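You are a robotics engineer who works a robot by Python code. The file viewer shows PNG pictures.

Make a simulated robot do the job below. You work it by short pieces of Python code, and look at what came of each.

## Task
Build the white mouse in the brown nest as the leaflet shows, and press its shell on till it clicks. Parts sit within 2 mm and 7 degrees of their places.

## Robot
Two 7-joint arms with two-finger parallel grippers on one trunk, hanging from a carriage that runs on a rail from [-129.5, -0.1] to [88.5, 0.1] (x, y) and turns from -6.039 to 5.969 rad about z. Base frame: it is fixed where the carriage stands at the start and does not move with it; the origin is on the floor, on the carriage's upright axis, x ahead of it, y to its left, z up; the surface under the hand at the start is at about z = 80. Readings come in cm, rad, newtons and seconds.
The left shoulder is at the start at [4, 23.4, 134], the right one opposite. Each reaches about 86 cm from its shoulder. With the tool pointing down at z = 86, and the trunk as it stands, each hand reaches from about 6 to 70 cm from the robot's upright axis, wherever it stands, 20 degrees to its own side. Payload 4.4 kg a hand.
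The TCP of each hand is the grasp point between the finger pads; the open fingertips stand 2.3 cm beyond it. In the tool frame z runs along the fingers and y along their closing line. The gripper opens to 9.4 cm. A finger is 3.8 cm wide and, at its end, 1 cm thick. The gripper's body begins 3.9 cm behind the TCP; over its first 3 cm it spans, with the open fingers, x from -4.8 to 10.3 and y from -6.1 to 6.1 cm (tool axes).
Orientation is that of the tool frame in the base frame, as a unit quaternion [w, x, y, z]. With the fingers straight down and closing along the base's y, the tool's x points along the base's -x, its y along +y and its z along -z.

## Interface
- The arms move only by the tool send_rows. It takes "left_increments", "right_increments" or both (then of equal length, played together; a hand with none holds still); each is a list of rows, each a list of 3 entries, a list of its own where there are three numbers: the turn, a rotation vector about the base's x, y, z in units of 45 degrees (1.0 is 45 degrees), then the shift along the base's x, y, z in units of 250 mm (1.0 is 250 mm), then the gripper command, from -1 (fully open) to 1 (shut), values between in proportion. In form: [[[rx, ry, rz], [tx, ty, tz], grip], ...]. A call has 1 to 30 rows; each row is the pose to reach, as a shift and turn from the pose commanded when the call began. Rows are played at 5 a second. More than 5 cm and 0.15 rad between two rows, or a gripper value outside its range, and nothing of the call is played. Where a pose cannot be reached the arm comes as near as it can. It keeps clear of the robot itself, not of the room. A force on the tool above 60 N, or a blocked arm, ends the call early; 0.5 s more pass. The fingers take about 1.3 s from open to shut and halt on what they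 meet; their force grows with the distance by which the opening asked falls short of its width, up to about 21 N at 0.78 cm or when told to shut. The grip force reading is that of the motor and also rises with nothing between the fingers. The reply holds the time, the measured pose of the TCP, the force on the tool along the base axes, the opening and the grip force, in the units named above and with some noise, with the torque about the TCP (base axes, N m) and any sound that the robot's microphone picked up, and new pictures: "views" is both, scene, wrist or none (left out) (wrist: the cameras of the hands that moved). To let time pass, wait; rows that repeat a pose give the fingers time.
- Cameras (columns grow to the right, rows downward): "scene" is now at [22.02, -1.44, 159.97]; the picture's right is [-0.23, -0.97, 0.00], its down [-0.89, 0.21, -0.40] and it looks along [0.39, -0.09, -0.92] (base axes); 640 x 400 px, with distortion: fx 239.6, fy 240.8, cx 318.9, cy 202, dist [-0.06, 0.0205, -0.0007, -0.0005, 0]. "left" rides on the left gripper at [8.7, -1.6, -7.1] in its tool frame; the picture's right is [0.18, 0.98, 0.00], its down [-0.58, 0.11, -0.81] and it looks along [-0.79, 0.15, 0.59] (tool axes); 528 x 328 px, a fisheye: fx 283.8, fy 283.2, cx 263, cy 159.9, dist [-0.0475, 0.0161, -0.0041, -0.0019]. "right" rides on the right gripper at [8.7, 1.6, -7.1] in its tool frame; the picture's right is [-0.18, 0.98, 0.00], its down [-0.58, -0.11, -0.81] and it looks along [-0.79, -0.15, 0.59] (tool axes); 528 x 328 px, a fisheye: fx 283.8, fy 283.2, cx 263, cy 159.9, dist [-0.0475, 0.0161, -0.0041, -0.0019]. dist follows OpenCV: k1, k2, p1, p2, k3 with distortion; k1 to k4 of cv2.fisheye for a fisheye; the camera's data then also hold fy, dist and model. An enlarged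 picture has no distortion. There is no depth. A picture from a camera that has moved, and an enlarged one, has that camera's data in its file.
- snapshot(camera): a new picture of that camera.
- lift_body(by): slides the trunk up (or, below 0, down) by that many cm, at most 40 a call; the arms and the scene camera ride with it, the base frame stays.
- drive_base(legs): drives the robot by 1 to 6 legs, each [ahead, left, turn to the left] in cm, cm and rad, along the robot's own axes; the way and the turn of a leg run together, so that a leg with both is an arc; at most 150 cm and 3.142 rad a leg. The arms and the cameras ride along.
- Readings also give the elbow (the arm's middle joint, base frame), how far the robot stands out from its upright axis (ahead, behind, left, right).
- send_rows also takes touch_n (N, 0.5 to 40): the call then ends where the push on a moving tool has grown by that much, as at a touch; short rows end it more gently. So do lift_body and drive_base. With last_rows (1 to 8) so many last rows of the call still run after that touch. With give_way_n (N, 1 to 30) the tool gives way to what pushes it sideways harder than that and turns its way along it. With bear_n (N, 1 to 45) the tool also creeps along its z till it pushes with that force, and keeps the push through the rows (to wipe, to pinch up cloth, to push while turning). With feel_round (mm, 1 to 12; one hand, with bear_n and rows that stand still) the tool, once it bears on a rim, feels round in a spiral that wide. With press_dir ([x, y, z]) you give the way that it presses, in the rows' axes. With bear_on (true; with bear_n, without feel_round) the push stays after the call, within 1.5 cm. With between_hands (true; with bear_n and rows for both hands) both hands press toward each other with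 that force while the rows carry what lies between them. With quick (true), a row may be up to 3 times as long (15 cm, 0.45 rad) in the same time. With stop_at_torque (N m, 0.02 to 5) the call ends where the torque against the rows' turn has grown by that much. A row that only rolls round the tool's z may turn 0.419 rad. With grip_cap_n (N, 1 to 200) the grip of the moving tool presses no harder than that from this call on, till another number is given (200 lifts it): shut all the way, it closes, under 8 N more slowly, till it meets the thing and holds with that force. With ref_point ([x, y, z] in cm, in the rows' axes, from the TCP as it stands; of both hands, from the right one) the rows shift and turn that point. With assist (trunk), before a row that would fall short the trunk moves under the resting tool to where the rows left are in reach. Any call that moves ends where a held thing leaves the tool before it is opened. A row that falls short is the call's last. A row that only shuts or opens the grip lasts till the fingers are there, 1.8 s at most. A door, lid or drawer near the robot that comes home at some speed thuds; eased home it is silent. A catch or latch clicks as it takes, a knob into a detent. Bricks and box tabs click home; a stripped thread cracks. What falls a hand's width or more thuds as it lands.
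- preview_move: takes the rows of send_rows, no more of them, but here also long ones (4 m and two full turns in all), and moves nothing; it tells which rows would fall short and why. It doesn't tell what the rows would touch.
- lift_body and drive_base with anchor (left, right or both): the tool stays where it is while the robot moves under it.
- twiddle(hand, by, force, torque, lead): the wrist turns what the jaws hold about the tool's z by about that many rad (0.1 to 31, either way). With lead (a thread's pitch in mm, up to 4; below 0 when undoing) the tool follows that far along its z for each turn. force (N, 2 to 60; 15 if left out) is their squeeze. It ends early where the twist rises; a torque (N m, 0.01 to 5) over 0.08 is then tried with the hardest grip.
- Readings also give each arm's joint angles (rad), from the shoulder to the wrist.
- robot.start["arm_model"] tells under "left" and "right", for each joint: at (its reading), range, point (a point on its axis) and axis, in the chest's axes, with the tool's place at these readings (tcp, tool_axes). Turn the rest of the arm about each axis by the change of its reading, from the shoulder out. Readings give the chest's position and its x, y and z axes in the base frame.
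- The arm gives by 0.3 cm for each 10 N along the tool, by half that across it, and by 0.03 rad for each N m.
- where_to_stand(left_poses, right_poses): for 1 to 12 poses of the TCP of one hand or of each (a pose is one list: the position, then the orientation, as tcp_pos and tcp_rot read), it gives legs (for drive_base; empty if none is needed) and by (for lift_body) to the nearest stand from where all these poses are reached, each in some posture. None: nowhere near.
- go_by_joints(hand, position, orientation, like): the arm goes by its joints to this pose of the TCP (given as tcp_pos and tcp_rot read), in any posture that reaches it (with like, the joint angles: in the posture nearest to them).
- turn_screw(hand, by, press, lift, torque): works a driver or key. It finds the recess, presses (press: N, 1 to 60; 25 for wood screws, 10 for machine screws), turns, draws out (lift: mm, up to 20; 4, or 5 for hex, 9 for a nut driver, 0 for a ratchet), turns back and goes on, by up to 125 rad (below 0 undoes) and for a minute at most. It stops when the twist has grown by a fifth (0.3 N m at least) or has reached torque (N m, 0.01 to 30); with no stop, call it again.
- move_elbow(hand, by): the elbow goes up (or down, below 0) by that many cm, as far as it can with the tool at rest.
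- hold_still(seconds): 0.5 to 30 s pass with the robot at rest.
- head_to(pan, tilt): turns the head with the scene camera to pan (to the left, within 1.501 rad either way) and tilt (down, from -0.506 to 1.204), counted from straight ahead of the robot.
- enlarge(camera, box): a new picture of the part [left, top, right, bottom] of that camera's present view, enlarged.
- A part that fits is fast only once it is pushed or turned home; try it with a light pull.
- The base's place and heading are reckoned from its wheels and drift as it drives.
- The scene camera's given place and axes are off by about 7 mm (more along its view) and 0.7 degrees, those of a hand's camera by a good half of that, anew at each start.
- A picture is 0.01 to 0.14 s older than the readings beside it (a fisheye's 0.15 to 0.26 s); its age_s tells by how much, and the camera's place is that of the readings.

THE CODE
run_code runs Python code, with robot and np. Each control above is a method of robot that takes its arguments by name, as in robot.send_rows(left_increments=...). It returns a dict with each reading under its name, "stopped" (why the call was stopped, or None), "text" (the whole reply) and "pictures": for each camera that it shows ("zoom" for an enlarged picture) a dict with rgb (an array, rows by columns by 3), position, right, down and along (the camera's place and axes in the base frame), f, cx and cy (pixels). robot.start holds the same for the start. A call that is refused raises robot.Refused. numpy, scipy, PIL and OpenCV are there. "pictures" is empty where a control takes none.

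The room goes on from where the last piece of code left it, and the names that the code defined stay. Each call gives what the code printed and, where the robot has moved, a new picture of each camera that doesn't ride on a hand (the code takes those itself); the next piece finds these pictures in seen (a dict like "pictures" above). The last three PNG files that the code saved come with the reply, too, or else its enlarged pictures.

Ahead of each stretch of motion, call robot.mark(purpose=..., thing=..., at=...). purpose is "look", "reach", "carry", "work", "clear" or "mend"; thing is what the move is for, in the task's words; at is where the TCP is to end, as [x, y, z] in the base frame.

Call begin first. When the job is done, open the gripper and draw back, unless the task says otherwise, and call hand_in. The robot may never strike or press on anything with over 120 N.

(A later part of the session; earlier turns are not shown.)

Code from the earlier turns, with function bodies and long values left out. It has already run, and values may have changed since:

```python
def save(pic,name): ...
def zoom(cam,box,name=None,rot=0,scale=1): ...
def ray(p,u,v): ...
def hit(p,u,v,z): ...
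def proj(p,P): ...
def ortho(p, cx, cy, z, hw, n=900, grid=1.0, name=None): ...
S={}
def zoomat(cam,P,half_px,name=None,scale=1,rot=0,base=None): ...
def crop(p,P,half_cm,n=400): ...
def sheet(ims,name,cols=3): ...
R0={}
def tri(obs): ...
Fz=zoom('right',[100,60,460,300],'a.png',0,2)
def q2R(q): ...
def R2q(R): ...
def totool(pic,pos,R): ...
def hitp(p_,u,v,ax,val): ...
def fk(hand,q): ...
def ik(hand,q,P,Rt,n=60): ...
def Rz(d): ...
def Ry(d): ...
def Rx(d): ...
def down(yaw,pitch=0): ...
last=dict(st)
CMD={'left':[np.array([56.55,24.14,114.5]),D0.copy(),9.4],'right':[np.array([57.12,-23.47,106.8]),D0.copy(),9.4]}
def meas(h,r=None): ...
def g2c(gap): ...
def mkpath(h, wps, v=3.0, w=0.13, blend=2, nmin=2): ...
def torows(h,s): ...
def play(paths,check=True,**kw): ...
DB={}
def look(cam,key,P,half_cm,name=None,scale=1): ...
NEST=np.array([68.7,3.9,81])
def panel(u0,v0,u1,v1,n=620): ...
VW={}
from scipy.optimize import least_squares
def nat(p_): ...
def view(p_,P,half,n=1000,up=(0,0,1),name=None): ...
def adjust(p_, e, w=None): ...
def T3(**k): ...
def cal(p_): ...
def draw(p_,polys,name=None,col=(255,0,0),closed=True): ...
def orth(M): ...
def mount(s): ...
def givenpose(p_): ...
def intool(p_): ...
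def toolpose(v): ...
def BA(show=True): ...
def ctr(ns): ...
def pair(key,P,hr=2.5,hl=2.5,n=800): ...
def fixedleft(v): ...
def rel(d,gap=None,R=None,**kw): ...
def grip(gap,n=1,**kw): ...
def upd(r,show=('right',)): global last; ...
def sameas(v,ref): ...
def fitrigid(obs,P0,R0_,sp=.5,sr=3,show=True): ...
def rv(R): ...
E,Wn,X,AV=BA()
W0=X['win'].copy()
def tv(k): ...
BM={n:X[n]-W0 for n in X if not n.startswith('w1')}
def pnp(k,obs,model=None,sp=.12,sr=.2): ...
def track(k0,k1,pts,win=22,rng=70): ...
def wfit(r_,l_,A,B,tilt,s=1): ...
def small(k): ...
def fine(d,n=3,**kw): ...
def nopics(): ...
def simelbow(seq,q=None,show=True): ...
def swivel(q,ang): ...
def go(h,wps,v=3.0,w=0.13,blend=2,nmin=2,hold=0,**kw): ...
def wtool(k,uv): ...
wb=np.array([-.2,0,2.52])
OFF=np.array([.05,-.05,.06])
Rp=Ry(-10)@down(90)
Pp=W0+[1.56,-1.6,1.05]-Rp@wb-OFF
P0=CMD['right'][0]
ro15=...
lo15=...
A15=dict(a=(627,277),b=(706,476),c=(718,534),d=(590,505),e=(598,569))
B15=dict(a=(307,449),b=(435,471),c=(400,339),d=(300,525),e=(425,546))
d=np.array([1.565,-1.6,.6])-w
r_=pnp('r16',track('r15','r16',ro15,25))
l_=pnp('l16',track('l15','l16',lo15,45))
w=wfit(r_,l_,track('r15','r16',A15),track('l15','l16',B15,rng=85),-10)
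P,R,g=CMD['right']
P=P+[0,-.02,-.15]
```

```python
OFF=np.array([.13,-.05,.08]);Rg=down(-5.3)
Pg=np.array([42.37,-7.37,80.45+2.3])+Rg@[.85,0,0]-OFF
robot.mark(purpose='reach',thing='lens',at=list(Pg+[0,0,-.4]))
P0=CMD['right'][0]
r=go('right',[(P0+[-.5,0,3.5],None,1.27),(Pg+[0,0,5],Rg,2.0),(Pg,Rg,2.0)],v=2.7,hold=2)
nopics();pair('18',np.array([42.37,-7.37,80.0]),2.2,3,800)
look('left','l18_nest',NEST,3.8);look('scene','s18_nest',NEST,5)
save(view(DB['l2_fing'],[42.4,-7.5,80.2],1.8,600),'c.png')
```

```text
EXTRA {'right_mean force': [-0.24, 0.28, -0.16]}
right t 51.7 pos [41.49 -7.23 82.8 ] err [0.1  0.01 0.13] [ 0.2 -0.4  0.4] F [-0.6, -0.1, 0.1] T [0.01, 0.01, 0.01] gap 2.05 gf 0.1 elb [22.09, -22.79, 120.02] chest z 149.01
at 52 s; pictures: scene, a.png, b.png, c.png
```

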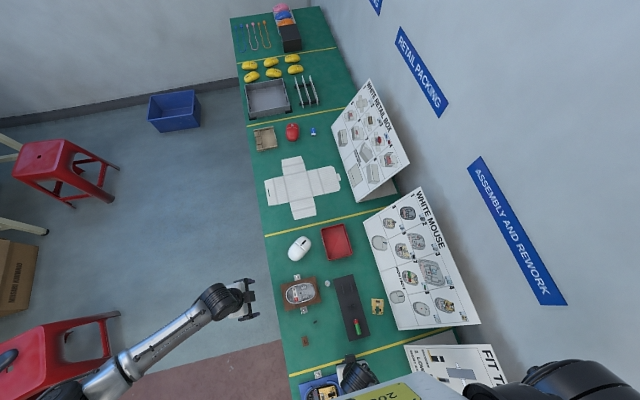

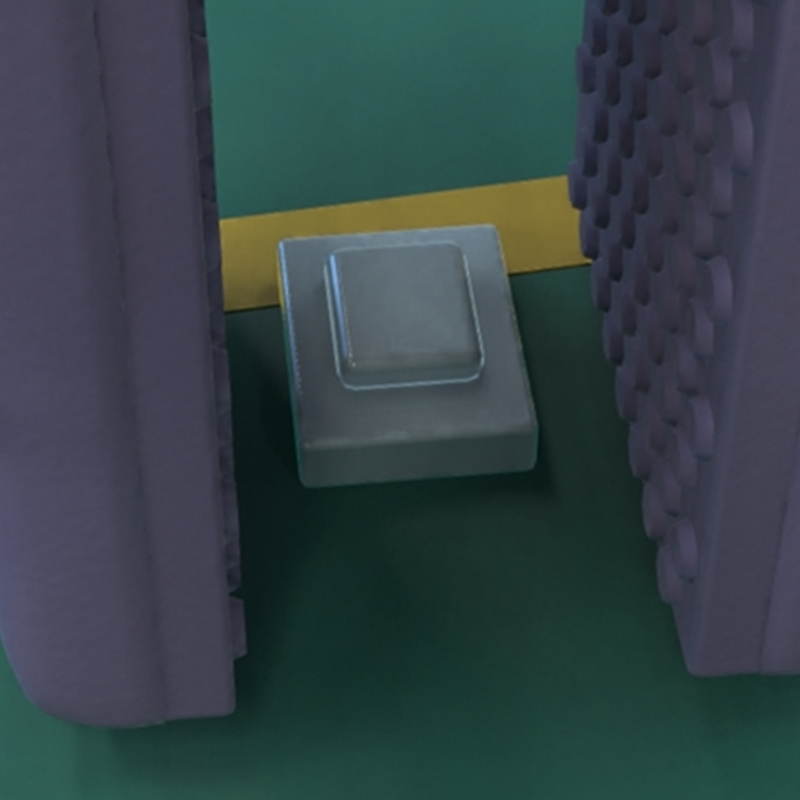

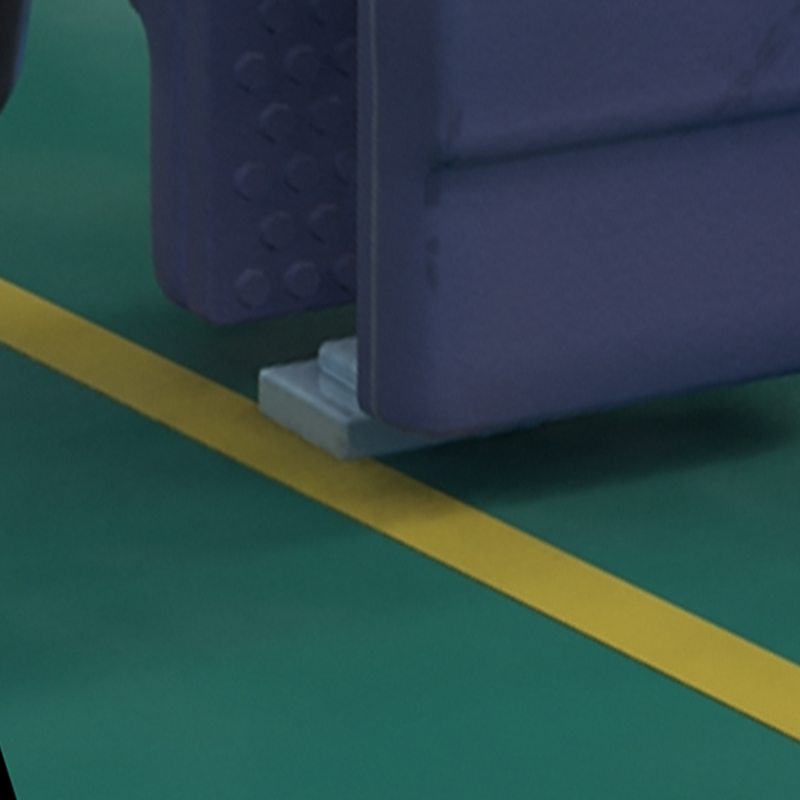

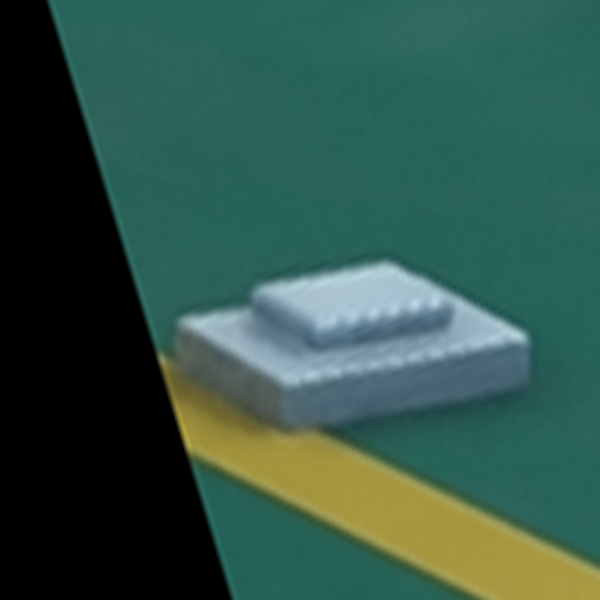

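```python
def leftview_tool(kl,kr,corners):
    # left view placed in the right tool's frame, turned so that the finger corners fit
    P,R=toolpose(adjust(VW[kr],E['right']));v=totool(adjust(VW[kl],E['left']),P,R)
    d=np.mean([np.array(uv)-proj(v,pt)[0] for uv,pt in corners],0);print('left shift px',d)
    v=dict(v);v['cx']+=d[0];v['cy']+=d[1];return v
lt=leftview_tool('l18','r18',[((217,326),[-1.866,-(1.025+.08),2.3])]);rt=tv('r18')
la,lb,lh=.65,.85,.3
Pl,Rl=fitrigid([(rt,(277,240),[-lb,la,-lh]),(rt,(498,224),[-lb,-la,-lh]),(rt,(300,445),[lb,la,-lh]),(rt,(539,427),[lb,-la,-lh]),(rt,(301,490),[lb,la,0]),(rt,(537,470),[lb,-la,0]),(lt,(258,370),[-lb,-la,-lh]),(lt,(348,461),[-lb,la,0])],np.array([-.85,0,3.05]),np.eye(3),sr=1)
print(Pl,rv(Rl))
print(fitrigid([(rt,(277,240),[-lb,la,-lh]),(rt,(498,224),[-lb,-la,-lh]),(rt,(300,445),[lb,la,-lh]),(rt,(539,427),[lb,-la,-lh]),(rt,(301,490),[lb,la,0]),(rt,(537,470),[lb,-la,0])],np.array([-.85,0,3.05]),np.eye(3),sr=1)[0])
print(CMD['right'][0]+CMD['right'][1]@Pl)
```

```text
left shift px [25.446 21.14 ]
res [ 0.4  1.3 -1.4  1.2  0.3  3.2 -0.6  2.2  1.  -3.9 -0.5 -2.8  0.9  0.2 -1.8 -1.7]
[-0.904 -0.007  2.827] [ 0.39  0.75 -0.12]
res [-0.2  0.1 -0.1  0.4 -0.8  2.9  0.6  2.4 -0.1 -3.6  0.6 -2.2]
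[-0.812  0.003  2.734]
[42.293 -7.332 79.843]
at 52 s; pictures: none, as the robot has not moved
```

```python
ZT=79.86
Rg=down(-5.3,11);cn=np.array([-1.88,0,2.3])
Lc=np.array([42.29,-7.332,ZT]);ax=Rz(-5.3)@[1,0,0]
Pg=Lc+ax*.05+[0,0,.03]-Rg@cn
r=go('right',[(Pg,Rg,2.0)],w=.08,hold=2)
r=grip(0,3,grip_cap_n=4)
nopics();pair('19',np.array([42.37,-7.37,80.0]),2.2,3,800);small('19')
```

```text
EXTRA {'right_mean force': [-0.12, 0.16, 0.3]}
right t 53.2 pos [41.08 -7.3  82.61] err [ 0.14 -0.09  0.1 ] [ 0.3 -0.3  0.3] F [-0.5, -0.3, -0.1] T [0.0, 0.01, -0.02] gap 2.05 gf 0.1 elb [23.73, -22.89, 118.79] chest z 149.01
EXTRA {'right_mean force': [0.03, -0.02, -0.04]}
right t 54.8 pos [41.06 -7.32 82.61] err [ 0.12 -0.11  0.1 ] [ 0.4 -0.3  0.3] F [-1.1, -0.6, -1.0] T [0.0, -0.02, 0.02] gap 1.29 gf 4.6 elb [23.73, -22.89, 118.79] chest z 149.01
at 55 s; pictures: scene, a.png
```

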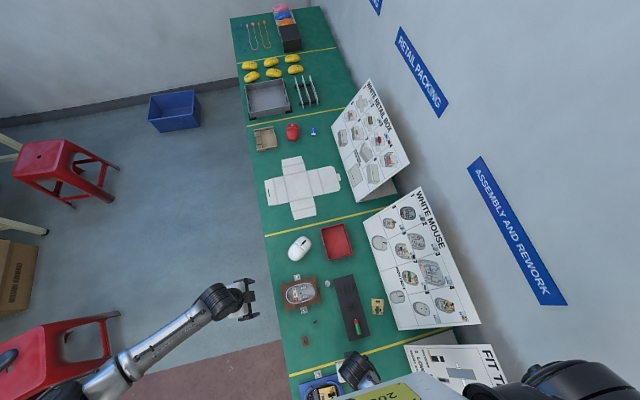

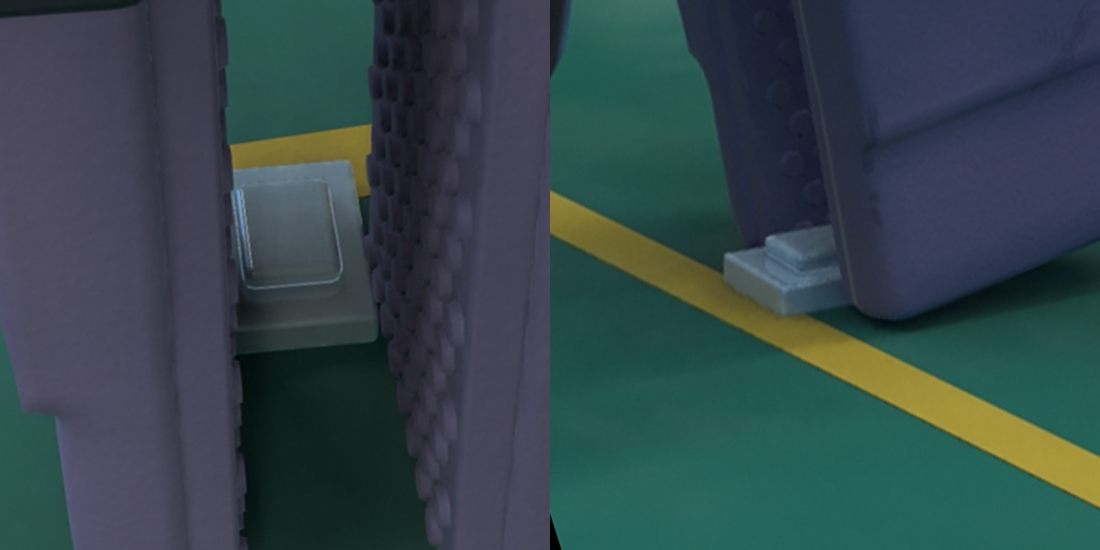

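```python
lbt=Rg.T@(Lc-Pg);print(lbt)
OFFN=np.array([.137,-.15,.03])
Rp=down(90,11);Pp=W0+[0,0,1.2]-Rp@lbt-OFFN
robot.mark(purpose='carry',thing='lens',at=list(Pp+[0,0,-.75]))
P0=CMD['right'][0]
r=go('right',[(P0+[0,0,5],None,None),(Pp+[0,0,2.5],Rp,None),(Pp,Rp,None)],v=2.5,hold=2)
nopics();pair('20',W0+[0,-.5,.7],3.4,3.0,1000);
```

```text
[-1.837  0.     2.339]
EXTRA {'right_mean force': [0.28, 0.21, -0.18]}
right t 58.9 pos [68.44  2.36 85.66] err [0.16 0.1  0.24] [0.  0.3 0.2] F [-0.7, 0.2, -1.6] T [0.01, -0.03, 0.01] gap 1.29 gf 4.2 elb [51.15, -20.14, 111.76] chest z 149.03
at 59 s; pictures: scene, a.png, b.png
```

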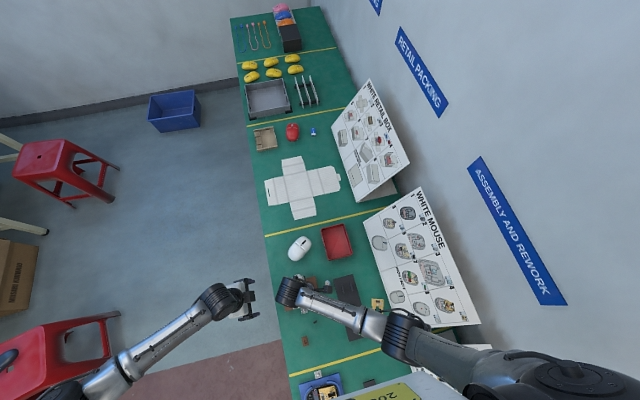

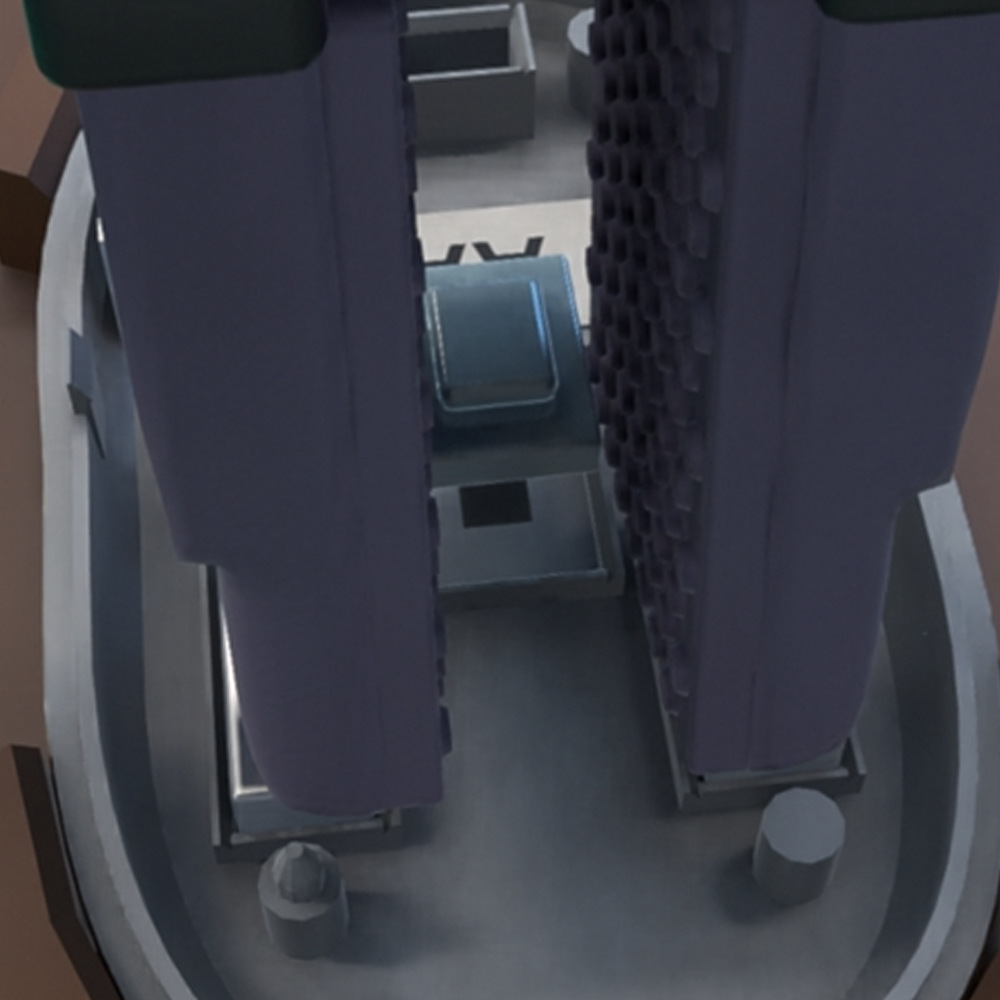

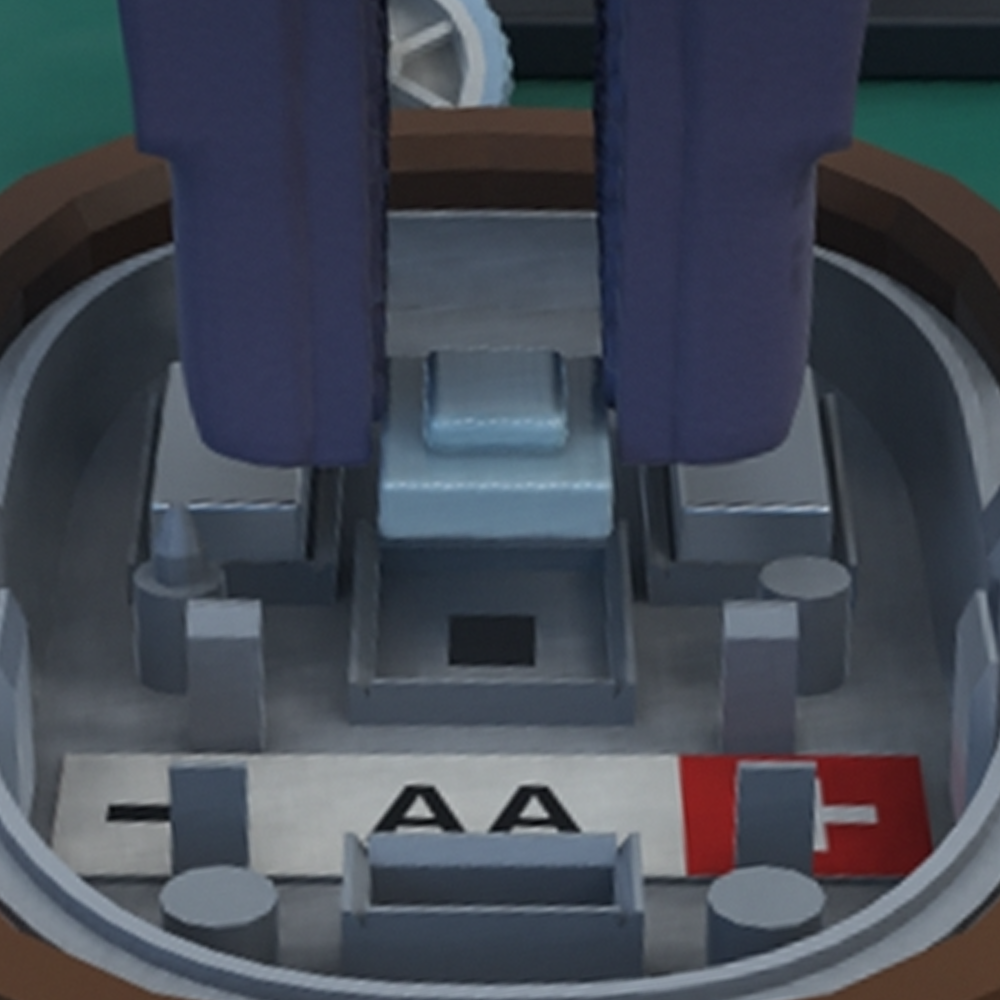

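```python
BM['slotPN']=np.array([.76,3.5,.775]);BM['slotMN']=np.array([-.76,3.5,.775]);BM['slotPT']=np.array([.76,4.31,.775]);BM['slotMT']=np.array([-.76,4.31,.775])
ro20=dict(pinMN=(295,849),postPN=(803,826),winPN=(530,522),winMN=(462,527),pPPN=(866,770),pPMN=(678,783),pMMN=(213,845),slotPN=(536,70))
lo20=dict(win=(493,640),pinPT=(175,504),postMT=(805,578),tailP=(219,898),tailM=(766,897),labPN=(65,754),labMN=(918,756),redN=(679,756))
r_=pnp('r20',ro20);l_=pnp('l20',lo20)
def gfit(r_,l_,A,B,MA,MB,pt,R0_=np.eye(3),sr=1.5):
    P,R=toolpose(r_);print('off',P-CMD['right'][0])
    Pw,Rw=fitrigid([(r_,A[k],*MA[k]) for k in A]+[(l_,B[k],*MB[k]) for k in B],P+R@pt,R0_,sr=sr)
    print('part',Pw-W0,rv(Rw),'in tool',R.T@(Pw-P));return Pw-W0,Rw
la,lb,lh=.645,.84,.295
A20=dict(a=(566,256),b=(599,473),c=(440,263),d=(440,486));MA=dict(a=([la,lb,lh],),b=([la,-lb,0],),c=([la,lb,lh],[-la,lb,lh]),d=([la,-lb,0],[-la,-lb,0]))
B20=dict(a=(380,541),b=(613,541),c=(400,357));MB=dict(a=([la,lb,0],),b=([-la,lb,0],),c=([la,-lb,lh],[-la,-lb,lh]))
w,Rw=gfit(r_,l_,A20,B20,MA,MB,lbt)
d=np.array([0,0,.52])-w;print(d);assert np.abs(d[:2]).max()<.3 and d[2]>-1
P,R,g=CMD['right']
play({'right':[(P+d*[1,1,.4],R,g)]+[(P+d,R,g)]*4})
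pair('21',W0+[0,-.5,.7],3.4,3.0,1000);
```

```text
r20 pnp res [-0.5 -0.5 -1.  -4.7  0.9 -5.3  2.3 -2.3 -1.5  1.9  2.6 10.2  0.3 -1.3 -3.3  2. ] [ 0.026 -0.034 -0.064] [-0.02   0.159  0.041]
l20 pnp res [-1.5 -0.4  0.8  0.9 -0.3 -0.5 -0.3 -1.8  0.6  0.9 -0.   1.3  0.3  0.7  0.5 -0.9] [-0.082 -0.046  0.028] [0.135 0.03  0.093]
off [ 0.161 -0.013  0.031]
res [-2.7  0.8 -2.5 -3.8  5.1 -1.4 -0.4 -1.3 -3.5 -2.1 -2.6]
part [-0.015  0.098  1.165] [-0.87  0.34 -0.08] in tool [-1.807  0.014  2.38 ]
[ 0.015 -0.098 -0.645]
EXTRA {'right_mean force': [0.31, 0.28, -0.36]}
right t 60.0 pos [68.43  2.11 84.92] err [ 0.13 -0.05  0.14] [0.  0.3 0.1] F [0.9, 0.3, 0.4] T [0.0, 0.01, 0.01] gap 1.29 gf 4.6 elb [50.86, -19.93, 111.97] chest z 149.03
at 60 s; pictures: scene, a.png, b.png
```

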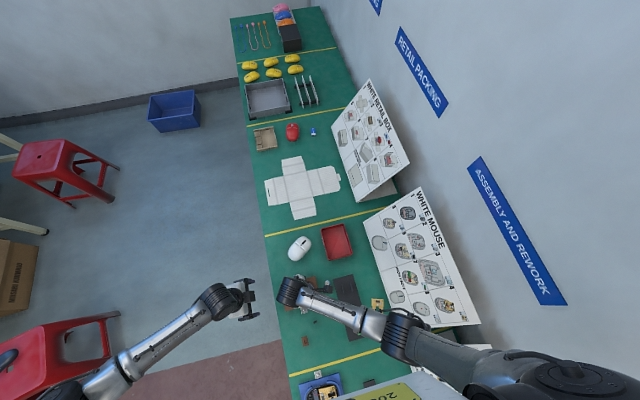

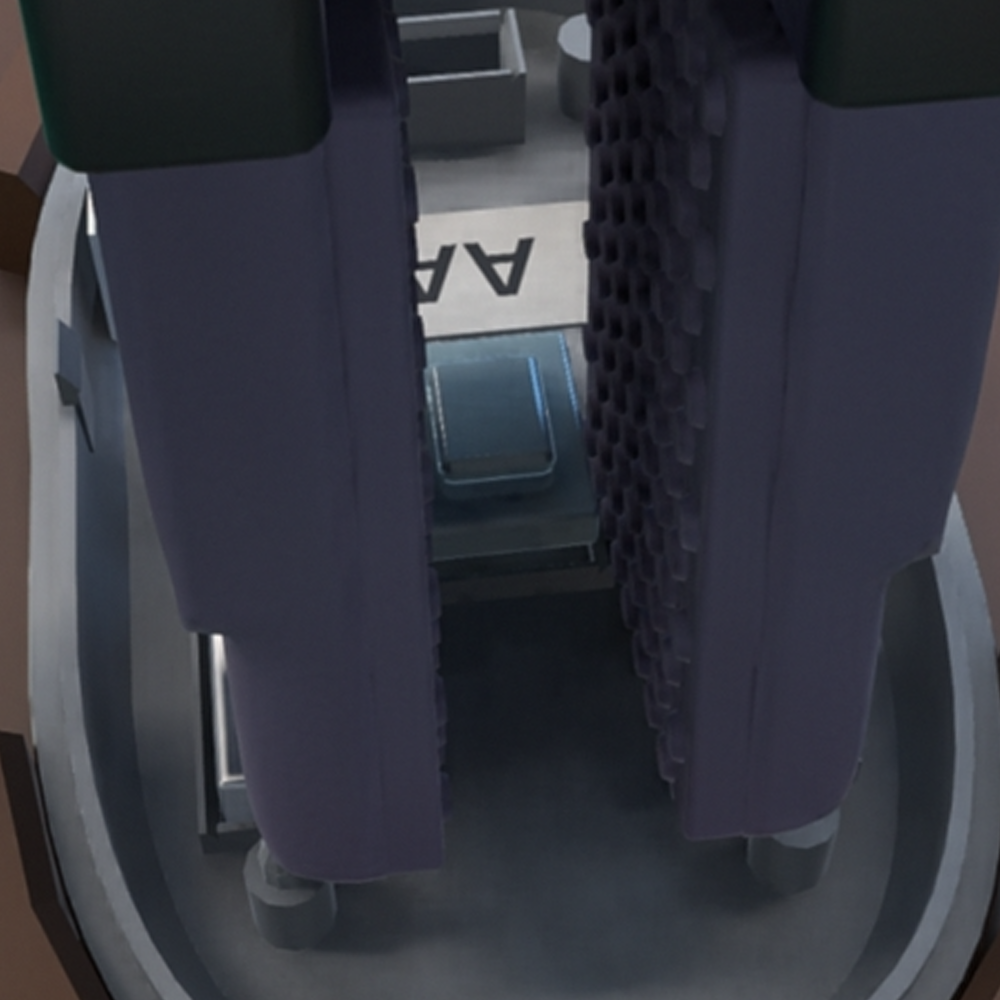

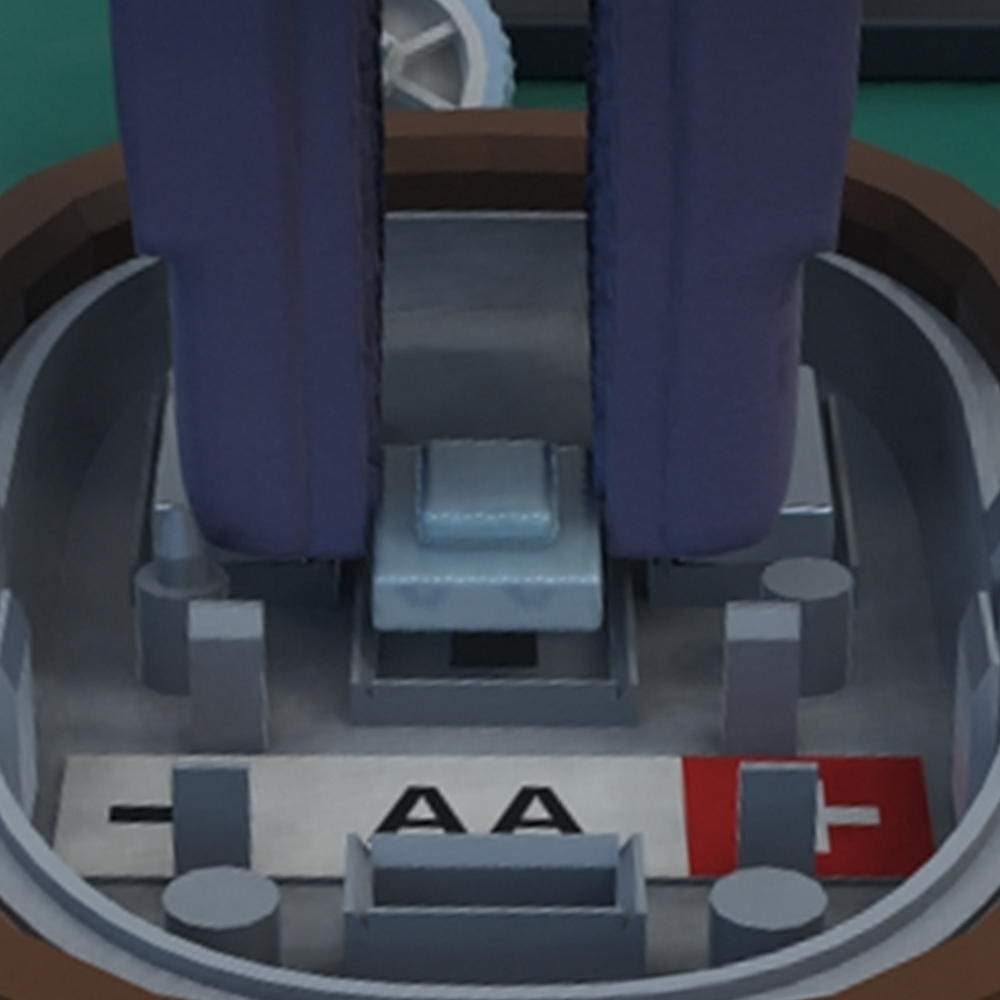

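```python
ro20.pop('pPMN',None);r_=pnp('r20',ro20)
w,Rw=gfit(r_,AV['l20'],A20,B20,MA,MB,lbt)
BM['Afoot']=hit(r_,543,237,W0[2]+.045)-W0; BM['clipM']=hit(r_,69,384,W0[2]+1.23)-W0; BM['pinMNb']=hit(r_,308,957,W0[2]-.02)-W0;BM['postPNb']=hit(r_,797,903,W0[2]-.02)-W0
print(BM['Afoot'],BM['clipM'],BM['pinMNb'],BM['postPNb'])
r_=pnp('r21',dict(slotPN=(527,72),pMMN=(200,833),Afoot=(534,238),clipM=(56,375),pinMNb=(296,949),postPNb=(791,893)))
l_=pnp('l21',track('l20','l21',lo20,40))
B21=dict(a=(373,633),b=(604,633),c=(400,448))
w,Rw=gfit(r_,l_,dict(a=(564,331),b=(597,543),c=(440,340),d=(440,558)),B21,MA,MB,lbt)
```

```text
r20 pnp res [-0.5  1.1  0.  -2.3  1.3 -4.2  2.5 -1.3 -0.6  4.3 -0.3  0.2 -2.5  2.2] [-0.004 -0.006 -0.088] [-0.036  0.001  0.074]
off [0.138 0.111 0.654]
res [-2.1  0.7 -2.2 -3.5  4.7 -1.4 -0.1 -1.3 -3.1 -1.9 -2.5]
part [-0.018  0.104  1.168] [-0.9   0.29 -0.14] in tool [-1.783  0.014  2.359]
[0.698 2.378 0.045] [-2.923  0.4    1.23 ] [-1.629 -3.494 -0.02 ] [ 1.582 -3.514 -0.02 ]
r21 pnp res [-2.   1.9 -0.8  1.5  0.8 -0.7  1.4 -1.4 -0.6 -1.1  1.1  0.1] [ 0.073  0.055 -0.173] [-0.314  0.109  0.003]
lost win 0.68
lost pinPT 0.62
{'postMT': (2, 1), 'tailP': (2, 1), 'tailM': (2, 1), 'labPN': (2, 1), 'labMN': (2, 1), 'redN': (2, 1)}
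l21 pnp res [-0.7 -0.4 -0.1 -1.7  0.6  0.9 -0.   1.5 -0.1  0.7  0.3 -0.8] [-0.067 -0.037  0.033] [0.125 0.021 0.077]
off [ 0.168 -0.102 -0.014]
res [-0.8  1.4 -1.2 -2.9  4.  -2.1  1.8 -1.9 -3.3 -1.2 -2.6]
part [ 0.031 -0.104  0.473] [-0.75 -0.08 -0.18] in tool [-1.8   -0.009  2.379]
at 60 s; pictures: none, as the robot has not moved
```

```python
fine([-.025,.085,0],3)
pair('22',W0+[0,-.5,.7],3.4,3.0,1000);small('22')
ro21=dict(slotPN=(527,72),pMMN=(200,833),Afoot=(534,238),clipM=(56,375),pinMNb=(296,949),postPNb=(791,893));A21=dict(a=(564,331),b=(597,543),c=(440,340),d=(440,558))
r_=pnp('r22',track('r21','r22',ro21,20));l_=pnp('l22',track('l20','l22',lo20,40))
w,Rw=gfit(r_,l_,track('r21','r22',A21),track('l21','l22',B21),MA,MB,lbt)
```

```text
EXTRA {'right_mean force': [-0.05, 0.06, 0.05]}
right t 60.9 pos [68.38  2.15 84.91] err [ 0.11 -0.1   0.13] [0.  0.3 0.1] F [0.3, 0.0, -0.2] T [-0.01, 0.02, -0.01] gap 1.29 gf 4.2 elb [50.92, -20.23, 112.13] chest z 149.03
{'slotPN': (2, 6), 'pMMN': (8, 13), 'Afoot': (3, 7), 'clipM': (4, 12), 'pinMNb': (7, 14), 'postPNb': (9, 11)}
r22 pnp res [-1.7  2.5 -1.7  2.   0.8 -0.7  1.  -1.9  0.5 -1.5  1.1 -0.2] [ 0.06   0.147 -0.156] [-0.362  0.14   0.065]
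lost win 0.64
lost pinPT 0.74
{'postMT': (0, -1), 'tailP': (1, -1), 'tailM': (1, -1), 'labPN': (1, -1), 'labMN': (0, -1), 'redN': (0, -1)}
l22 pnp res [-0.6 -0.3 -0.  -1.7  0.2  0.7 -0.2  1.6  0.1  0.6  0.6 -0.8] [-0.047 -0.02   0.049] [0.157 0.042 0.023]
lost a 0.8
lost b 0.75
lost c 0.9
{'d': (-8, -3)}
lost b 0.9
{'a': (15, 10), 'c': (14, 9)}
off [ 0.114 -0.063 -0.016]
res [-0.  -0.  -0.4 -0.4]
part [-0.05   0.003  0.462] [-1.64  0.12  0.13] in tool [-1.787 -0.01   2.39 ]
at 61 s; pictures: scene, a.png
```

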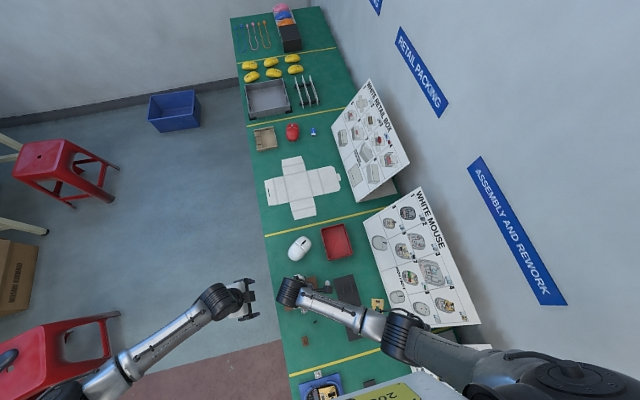

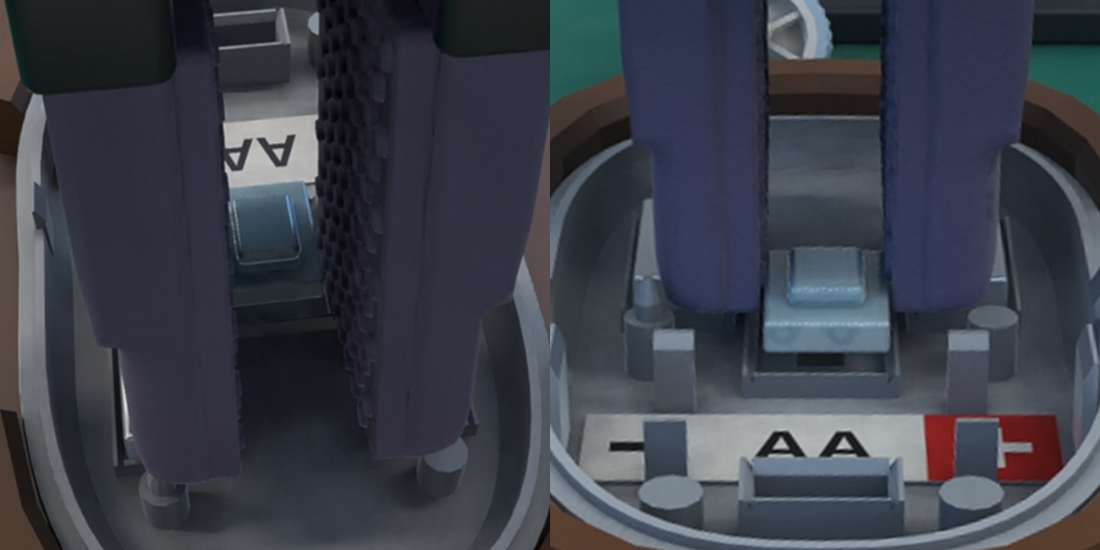

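```python
robot.mark(purpose='clear',thing='lens',at=list(CMD['right'][0]))
r=grip(1.66,4)
pair('23',W0+[0,-.3,.3],2.2,2.2,1000);small('23')
```

```text
EXTRA {'right_mean force': [-0.21, -0.19, -0.27]}
right t 61.8 pos [68.38  2.15 84.9 ] err [ 0.11 -0.1   0.12] [0.  0.3 0.1] F [0.0, -0.5, -0.5] T [0.07, 0.03, -0.01] gap 1.68 gf 0.0 elb [50.79, -20.28, 111.89] chest z 149.03
at 62 s; pictures: scene, a.png
```

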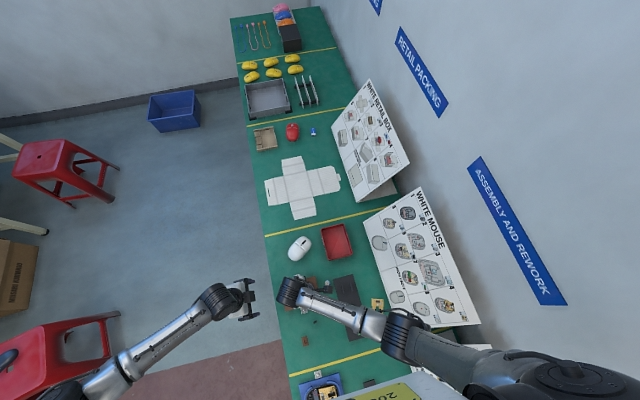

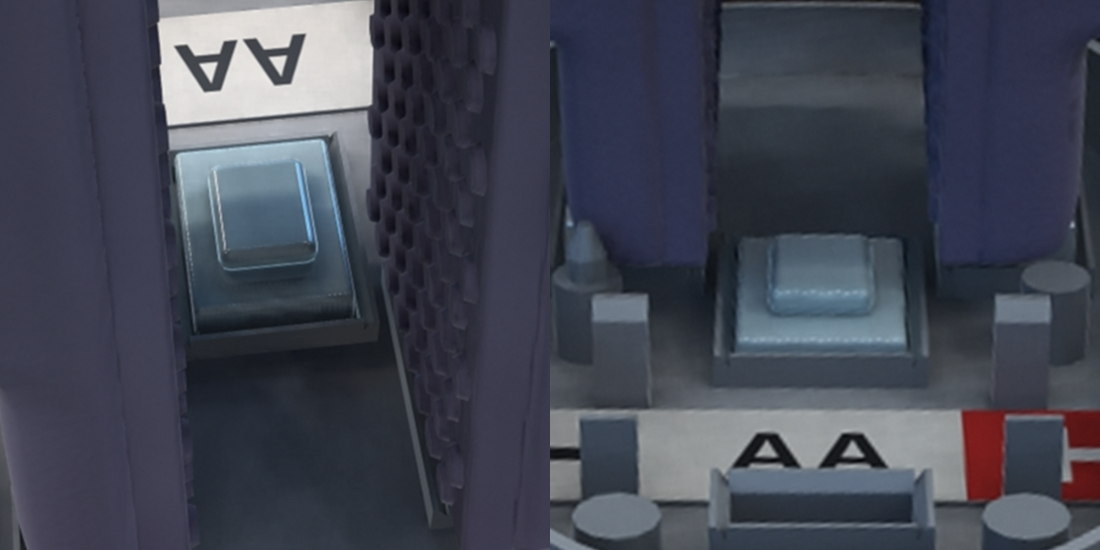

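```python
def cview(k,P,half,n,up=(0,0,1),name=None):
    d=DB[k];uv=proj(cal(d),P)[0];o,dd=ray(d,*uv);return view(d,o+dd*np.linalg.norm(np.array(P)-o),half,n,up,name)
PC=np.array([57.1,-22.9,80.2])
nopics()
VW['p_s3']=cview('s3_pcb',PC,3.7,800,(1,0,0),'a.png');VW['p_r13']=cview('r13_pcb',PC,3.0,1000,name='b.png');VW['p_r1']=cview('r1_pcb',PC,3.6,800,name='c.png')
```

```text
at 62 s; pictures: a.png, b.png, c.png
```

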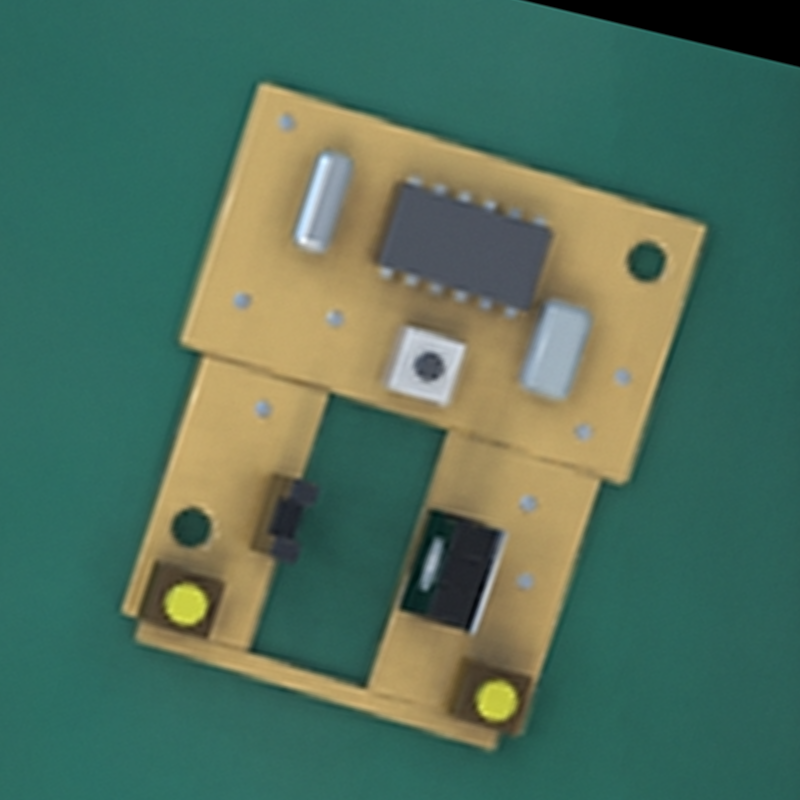

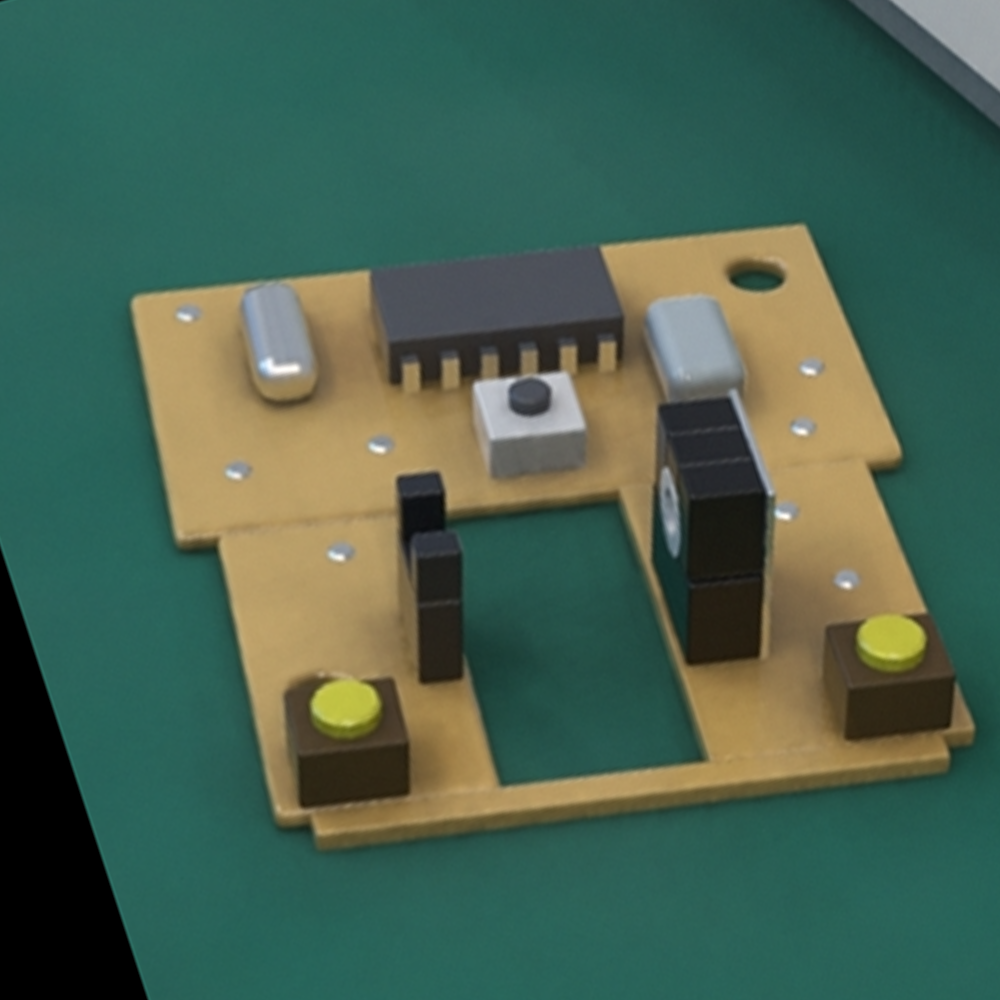

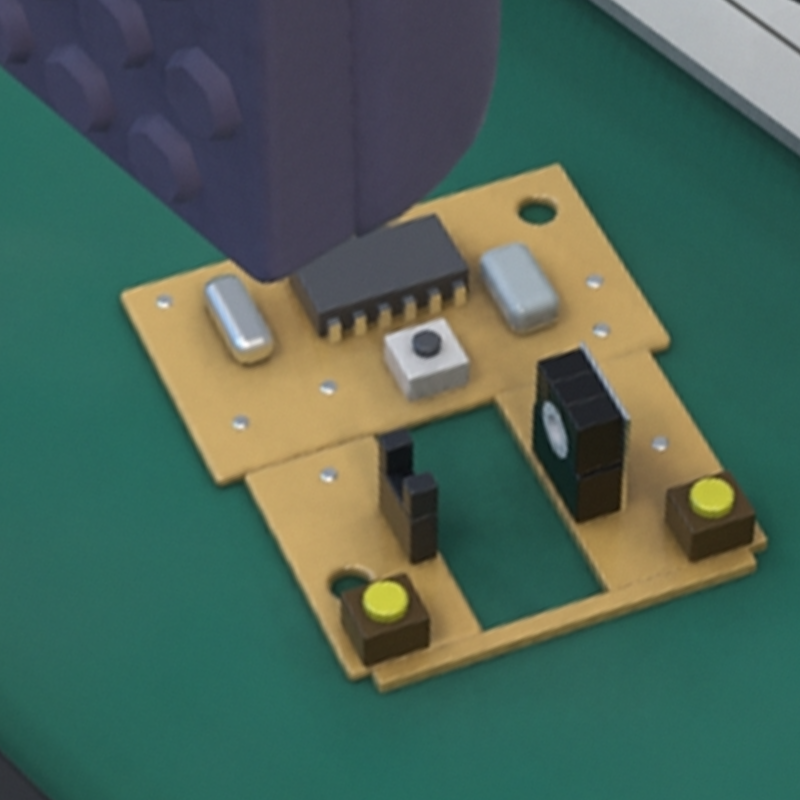

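```python
def localBA(O,sp=.1,sr=.15):
    names=sorted({n for o in O.values() for n in o}); names=[n for n in names if sum(n in o for o in O.values())>1]
    L={k:{a:b for a,b in VW[k].items() if a!='rgb'} for k in O};ks=list(O)
    X0=np.array([tri([(adjust(L[k],E[L[k]['cam']]),*o[n]) for k,o in O.items() if n in o])[0] for n in names])
    def res(x,det=False):
        Wv=x[:6*len(ks)].reshape(-1,6);Xd=dict(zip(names,x[6*len(ks):].reshape(-1,3)));r=[]
        for k,w in zip(ks,Wv):
            v=adjust(L[k],E[L[k]['cam']],w);ns=[n for n in O[k] if n in Xd]
            d=proj(v,[Xd[n] for n in ns])-np.array([O[k][n] for n in ns]);r+=[d.ravel()/1.3,w[:3]/sp,w[3:]/np.radians(sr)]
            if det: print(k,np.sqrt((d**2).mean()).round(2),{n:e.round(1).tolist() for n,e in zip(ns,d) if abs(e).max()>3},w[:3],np.degrees(w[3:]));v['rgb']=VW[k]['rgb'];AV[k]=v
        return Xd if det else np.concatenate(r)
    s=least_squares(res,np.r_[np.zeros(6*len(ks)),X0.ravel()],x_scale='jac');return res(s.x,True)
OP={'p_s3':dict(d1=(287,122),d2=(242,300),d3=(335,318),d4=(263,409),d5=(623,376),d6=(584,432),d7=(528,503),d8=(525,581),holeP=(647,261),holeM=(191,526),swM=(186,605),swP=(497,700),btn=(429,366),cMT=(261,83),cPT=(709,225),forkT=(305,492),forkN=(286,550),eIN=(437,622),eIT=(470,520),eON=(476,634),eOT=(508,532)),
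'p_r13':dict(d1=(188,314),d2=(238,470),d3=(381,445),d4=(340,552),d5=(812,367),d6=(803,427),d7=(785,511),d8=(847,579),holeP=(756,274),swM=(346,703),swP=(892,639),btn=(530,392),cMT=(131,296),cPT=(805,223),forkT=(420,484),forkN=(436,543),eIN=(690,498),eIT=(658,405),eON=(774,493),eOT=(736,391)),
'p_r1':dict(d1=(164,302),d2=(240,423),d3=(329,388),d4=(328,475),d5=(594,282),d6=(601,330),d8=(659,444),holeP=(537,210),holeM=(352,583),swM=(385,599),swP=(712,495),btn=(426,341),cMT=(121,292),cPT=(558,163),forkT=(395,440),forkN=(420,483),eIN=(578,433),eIT=(537,359),eON=(629,419),eOT=(585,345))}
XP=localBA(OP)
dv=XP['cPT']-XP['cMT'];yawp=np.degrees(np.arctan2(dv[1],dv[0]));print('yaw',yawp)
hv=XP['holeP']-XP['holeM'];print(np.linalg.norm(hv),np.hypot(3.4,3.65),np.degrees(np.arctan2(hv[1],hv[0])-np.arctan2(3.65,3.4)))
zt=np.mean([XP[n][2] for n in['holeP','holeM','cMT','cPT']]);print('top z',zt)
Rpcb=Rz(yawp);Opcb=(XP['holeP']+XP['holeM'])/2-Rpcb@[.1,-1.43,0];Opcb[2]=zt
PM={n:Rpcb.T@(XP[n]-Opcb) for n in XP};print(Opcb)
for n in PM: print(n,PM[n])
for k,uv in (('p_r13',(669,510)),('p_r1',(555,429))):
    v=totool(AV[k],Opcb,Rpcb);print('hole',hitp(v,*uv,0,(PM['eIN'][0]+PM['eIT'][0])/2))
v=totool(AV['p_r13'],Opcb,Rpcb)
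for uv in[(420,682),(463,678),(688,663),(760,657),(500,786),(706,761),(618,488)]: print(uv,hitp(v,*uv,2,0))
for uv in[(418,603),(692,580)]: print(hitp(v,*uv,1,-3.12),hitp(v,*uv,1,-3.22))
```

```text
p_s3 1.73 {'eIN': [-6.9, -2.6], 'eIT': [-6.3, -2.6]} [ 0.03   0.04  -0.033] [-0.159 -0.032 -0.115]
p_r13 0.87 {'eIT': [3.6, -1.5]} [-0.047 -0.055 -0.064] [ 0.223 -0.067  0.085]
p_r1 0.75 {} [0.017 0.016 0.097] [ 0.051 -0.046  0.015]
yaw -108.30786746175842
4.958388764676581 4.9882361612096915 -108.61502125911485
top z 80.10670200263037
[ 58.596 -23.659  80.107]
btn [ 0.003 -1.167  0.413]
cMT [-2.231  0.872  0.01 ]
cPT [2.251 0.872 0.013]
d1 [-1.894  0.601  0.01 ]
d2 [-1.798 -1.096  0.011]
d3 [-0.896 -1.     0.005]
d4 [-1.303 -2.001  0.013]
d5 [ 1.902 -0.717  0.018]
d6 [ 1.697 -1.322  0.024]
d7 [ 1.392 -2.11   0.014]
d8 [ 1.594 -2.814  0.017]
eIN [ 0.509 -3.395  1.234]
eIT [ 0.546 -2.409  1.162]
eON [ 0.974 -3.401  1.204]
eOT [ 0.984 -2.422  1.196]
forkN [-0.911 -3.177  0.948]
forkT [-0.908 -2.616  0.938]
holeM [-1.6   -3.235 -0.023]
holeP [ 1.8    0.375 -0.   ]
swM [-1.554 -3.934  0.507]
swP [ 1.55  -3.941  0.496]
hole [ 0.528 -2.749  0.644]
hole [ 0.528 -2.849  0.704]
(420, 682) [-1.028 -3.248  0.   ]
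(463, 678) [-0.78  -3.259  0.   ]
(688, 663) [ 0.52  -3.368  0.   ]
(760, 657) [ 0.94  -3.392  0.   ]
(500, 786) [-0.738 -4.207  0.   ]
(706, 761) [ 0.436 -4.215  0.   ]
(618, 488) [ 0.456 -1.683 -0.   ]
[-1.011 -3.12   0.481] [-1.026 -3.22   0.565]
[ 0.588 -3.12   0.409] [ 0.563 -3.22   0.493]
at 62 s; pictures: none, as the robot has not moved
```

```python
Fz['cam']='right';v=adjust(intool(Fz),E['right'])
for uv in[(127,588),(885,522)]: print(hitp(v,uv[0]/2,uv[1]/2,2,-3.9))
for uv in[(75,740),(965,698)]: print(hitp(v,uv[0]/2,uv[1]/2,0,2.5),hitp(v,uv[0]/2,uv[1]/2,0,3))
R0['leaf']['cam']='right';R0['leaf']['t']=0.0;S['leaf']['cam']='scene';S['leaf']['t']=0.0
for a_,b_ in [((375,729),(801,357)),((555,575),(670,436)),((771,432),(459,510)),((645,153),(668,778)),((453,309),(777,688))]:
    print(tri([(cal(S['leaf']),a_[0]/2,a_[1]/2),(cal(R0['leaf']),b_[0]/2,b_[1]/2)]))
print(hit(AV['p_r13'],850,0,79.94),hit(AV['p_r13'],999,127,79.94))
P,R=meas('right');nopics();look('scene','tmp',P+[0,0,6],9,'a.png',1.5);look('left','tmp',P+[0,0,3],8);save(view(DB['tmp'],P+[0,0,3],7,600),'b.png')
```

```text
[ 2.432 -4.783 -3.9  ]
[ 2.404  4.835 -3.9  ]
[ 2.5   -4.729 -5.856] [ 3.    -4.298 -5.973]
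[ 2.5    4.744 -5.86 ] [ 3.     4.479 -5.976]
(array([ 47.366, -27.746,  80.274]), [0.005, 0.005])
(array([ 48.285, -32.28 ,  88.667]), [0.056, 0.056])
(array([ 48.231, -36.6  ,  96.455]), [0.041, 0.041])
(array([ 58.007, -36.4  ,  96.674]), [0.053, 0.053])
(array([ 59.175, -33.191,  86.811]), [0.047, 0.047])
[ 61.21  -28.026  79.94 ] [ 59.284 -28.018  79.94 ]
at 62 s; pictures: a.png, b.png
```

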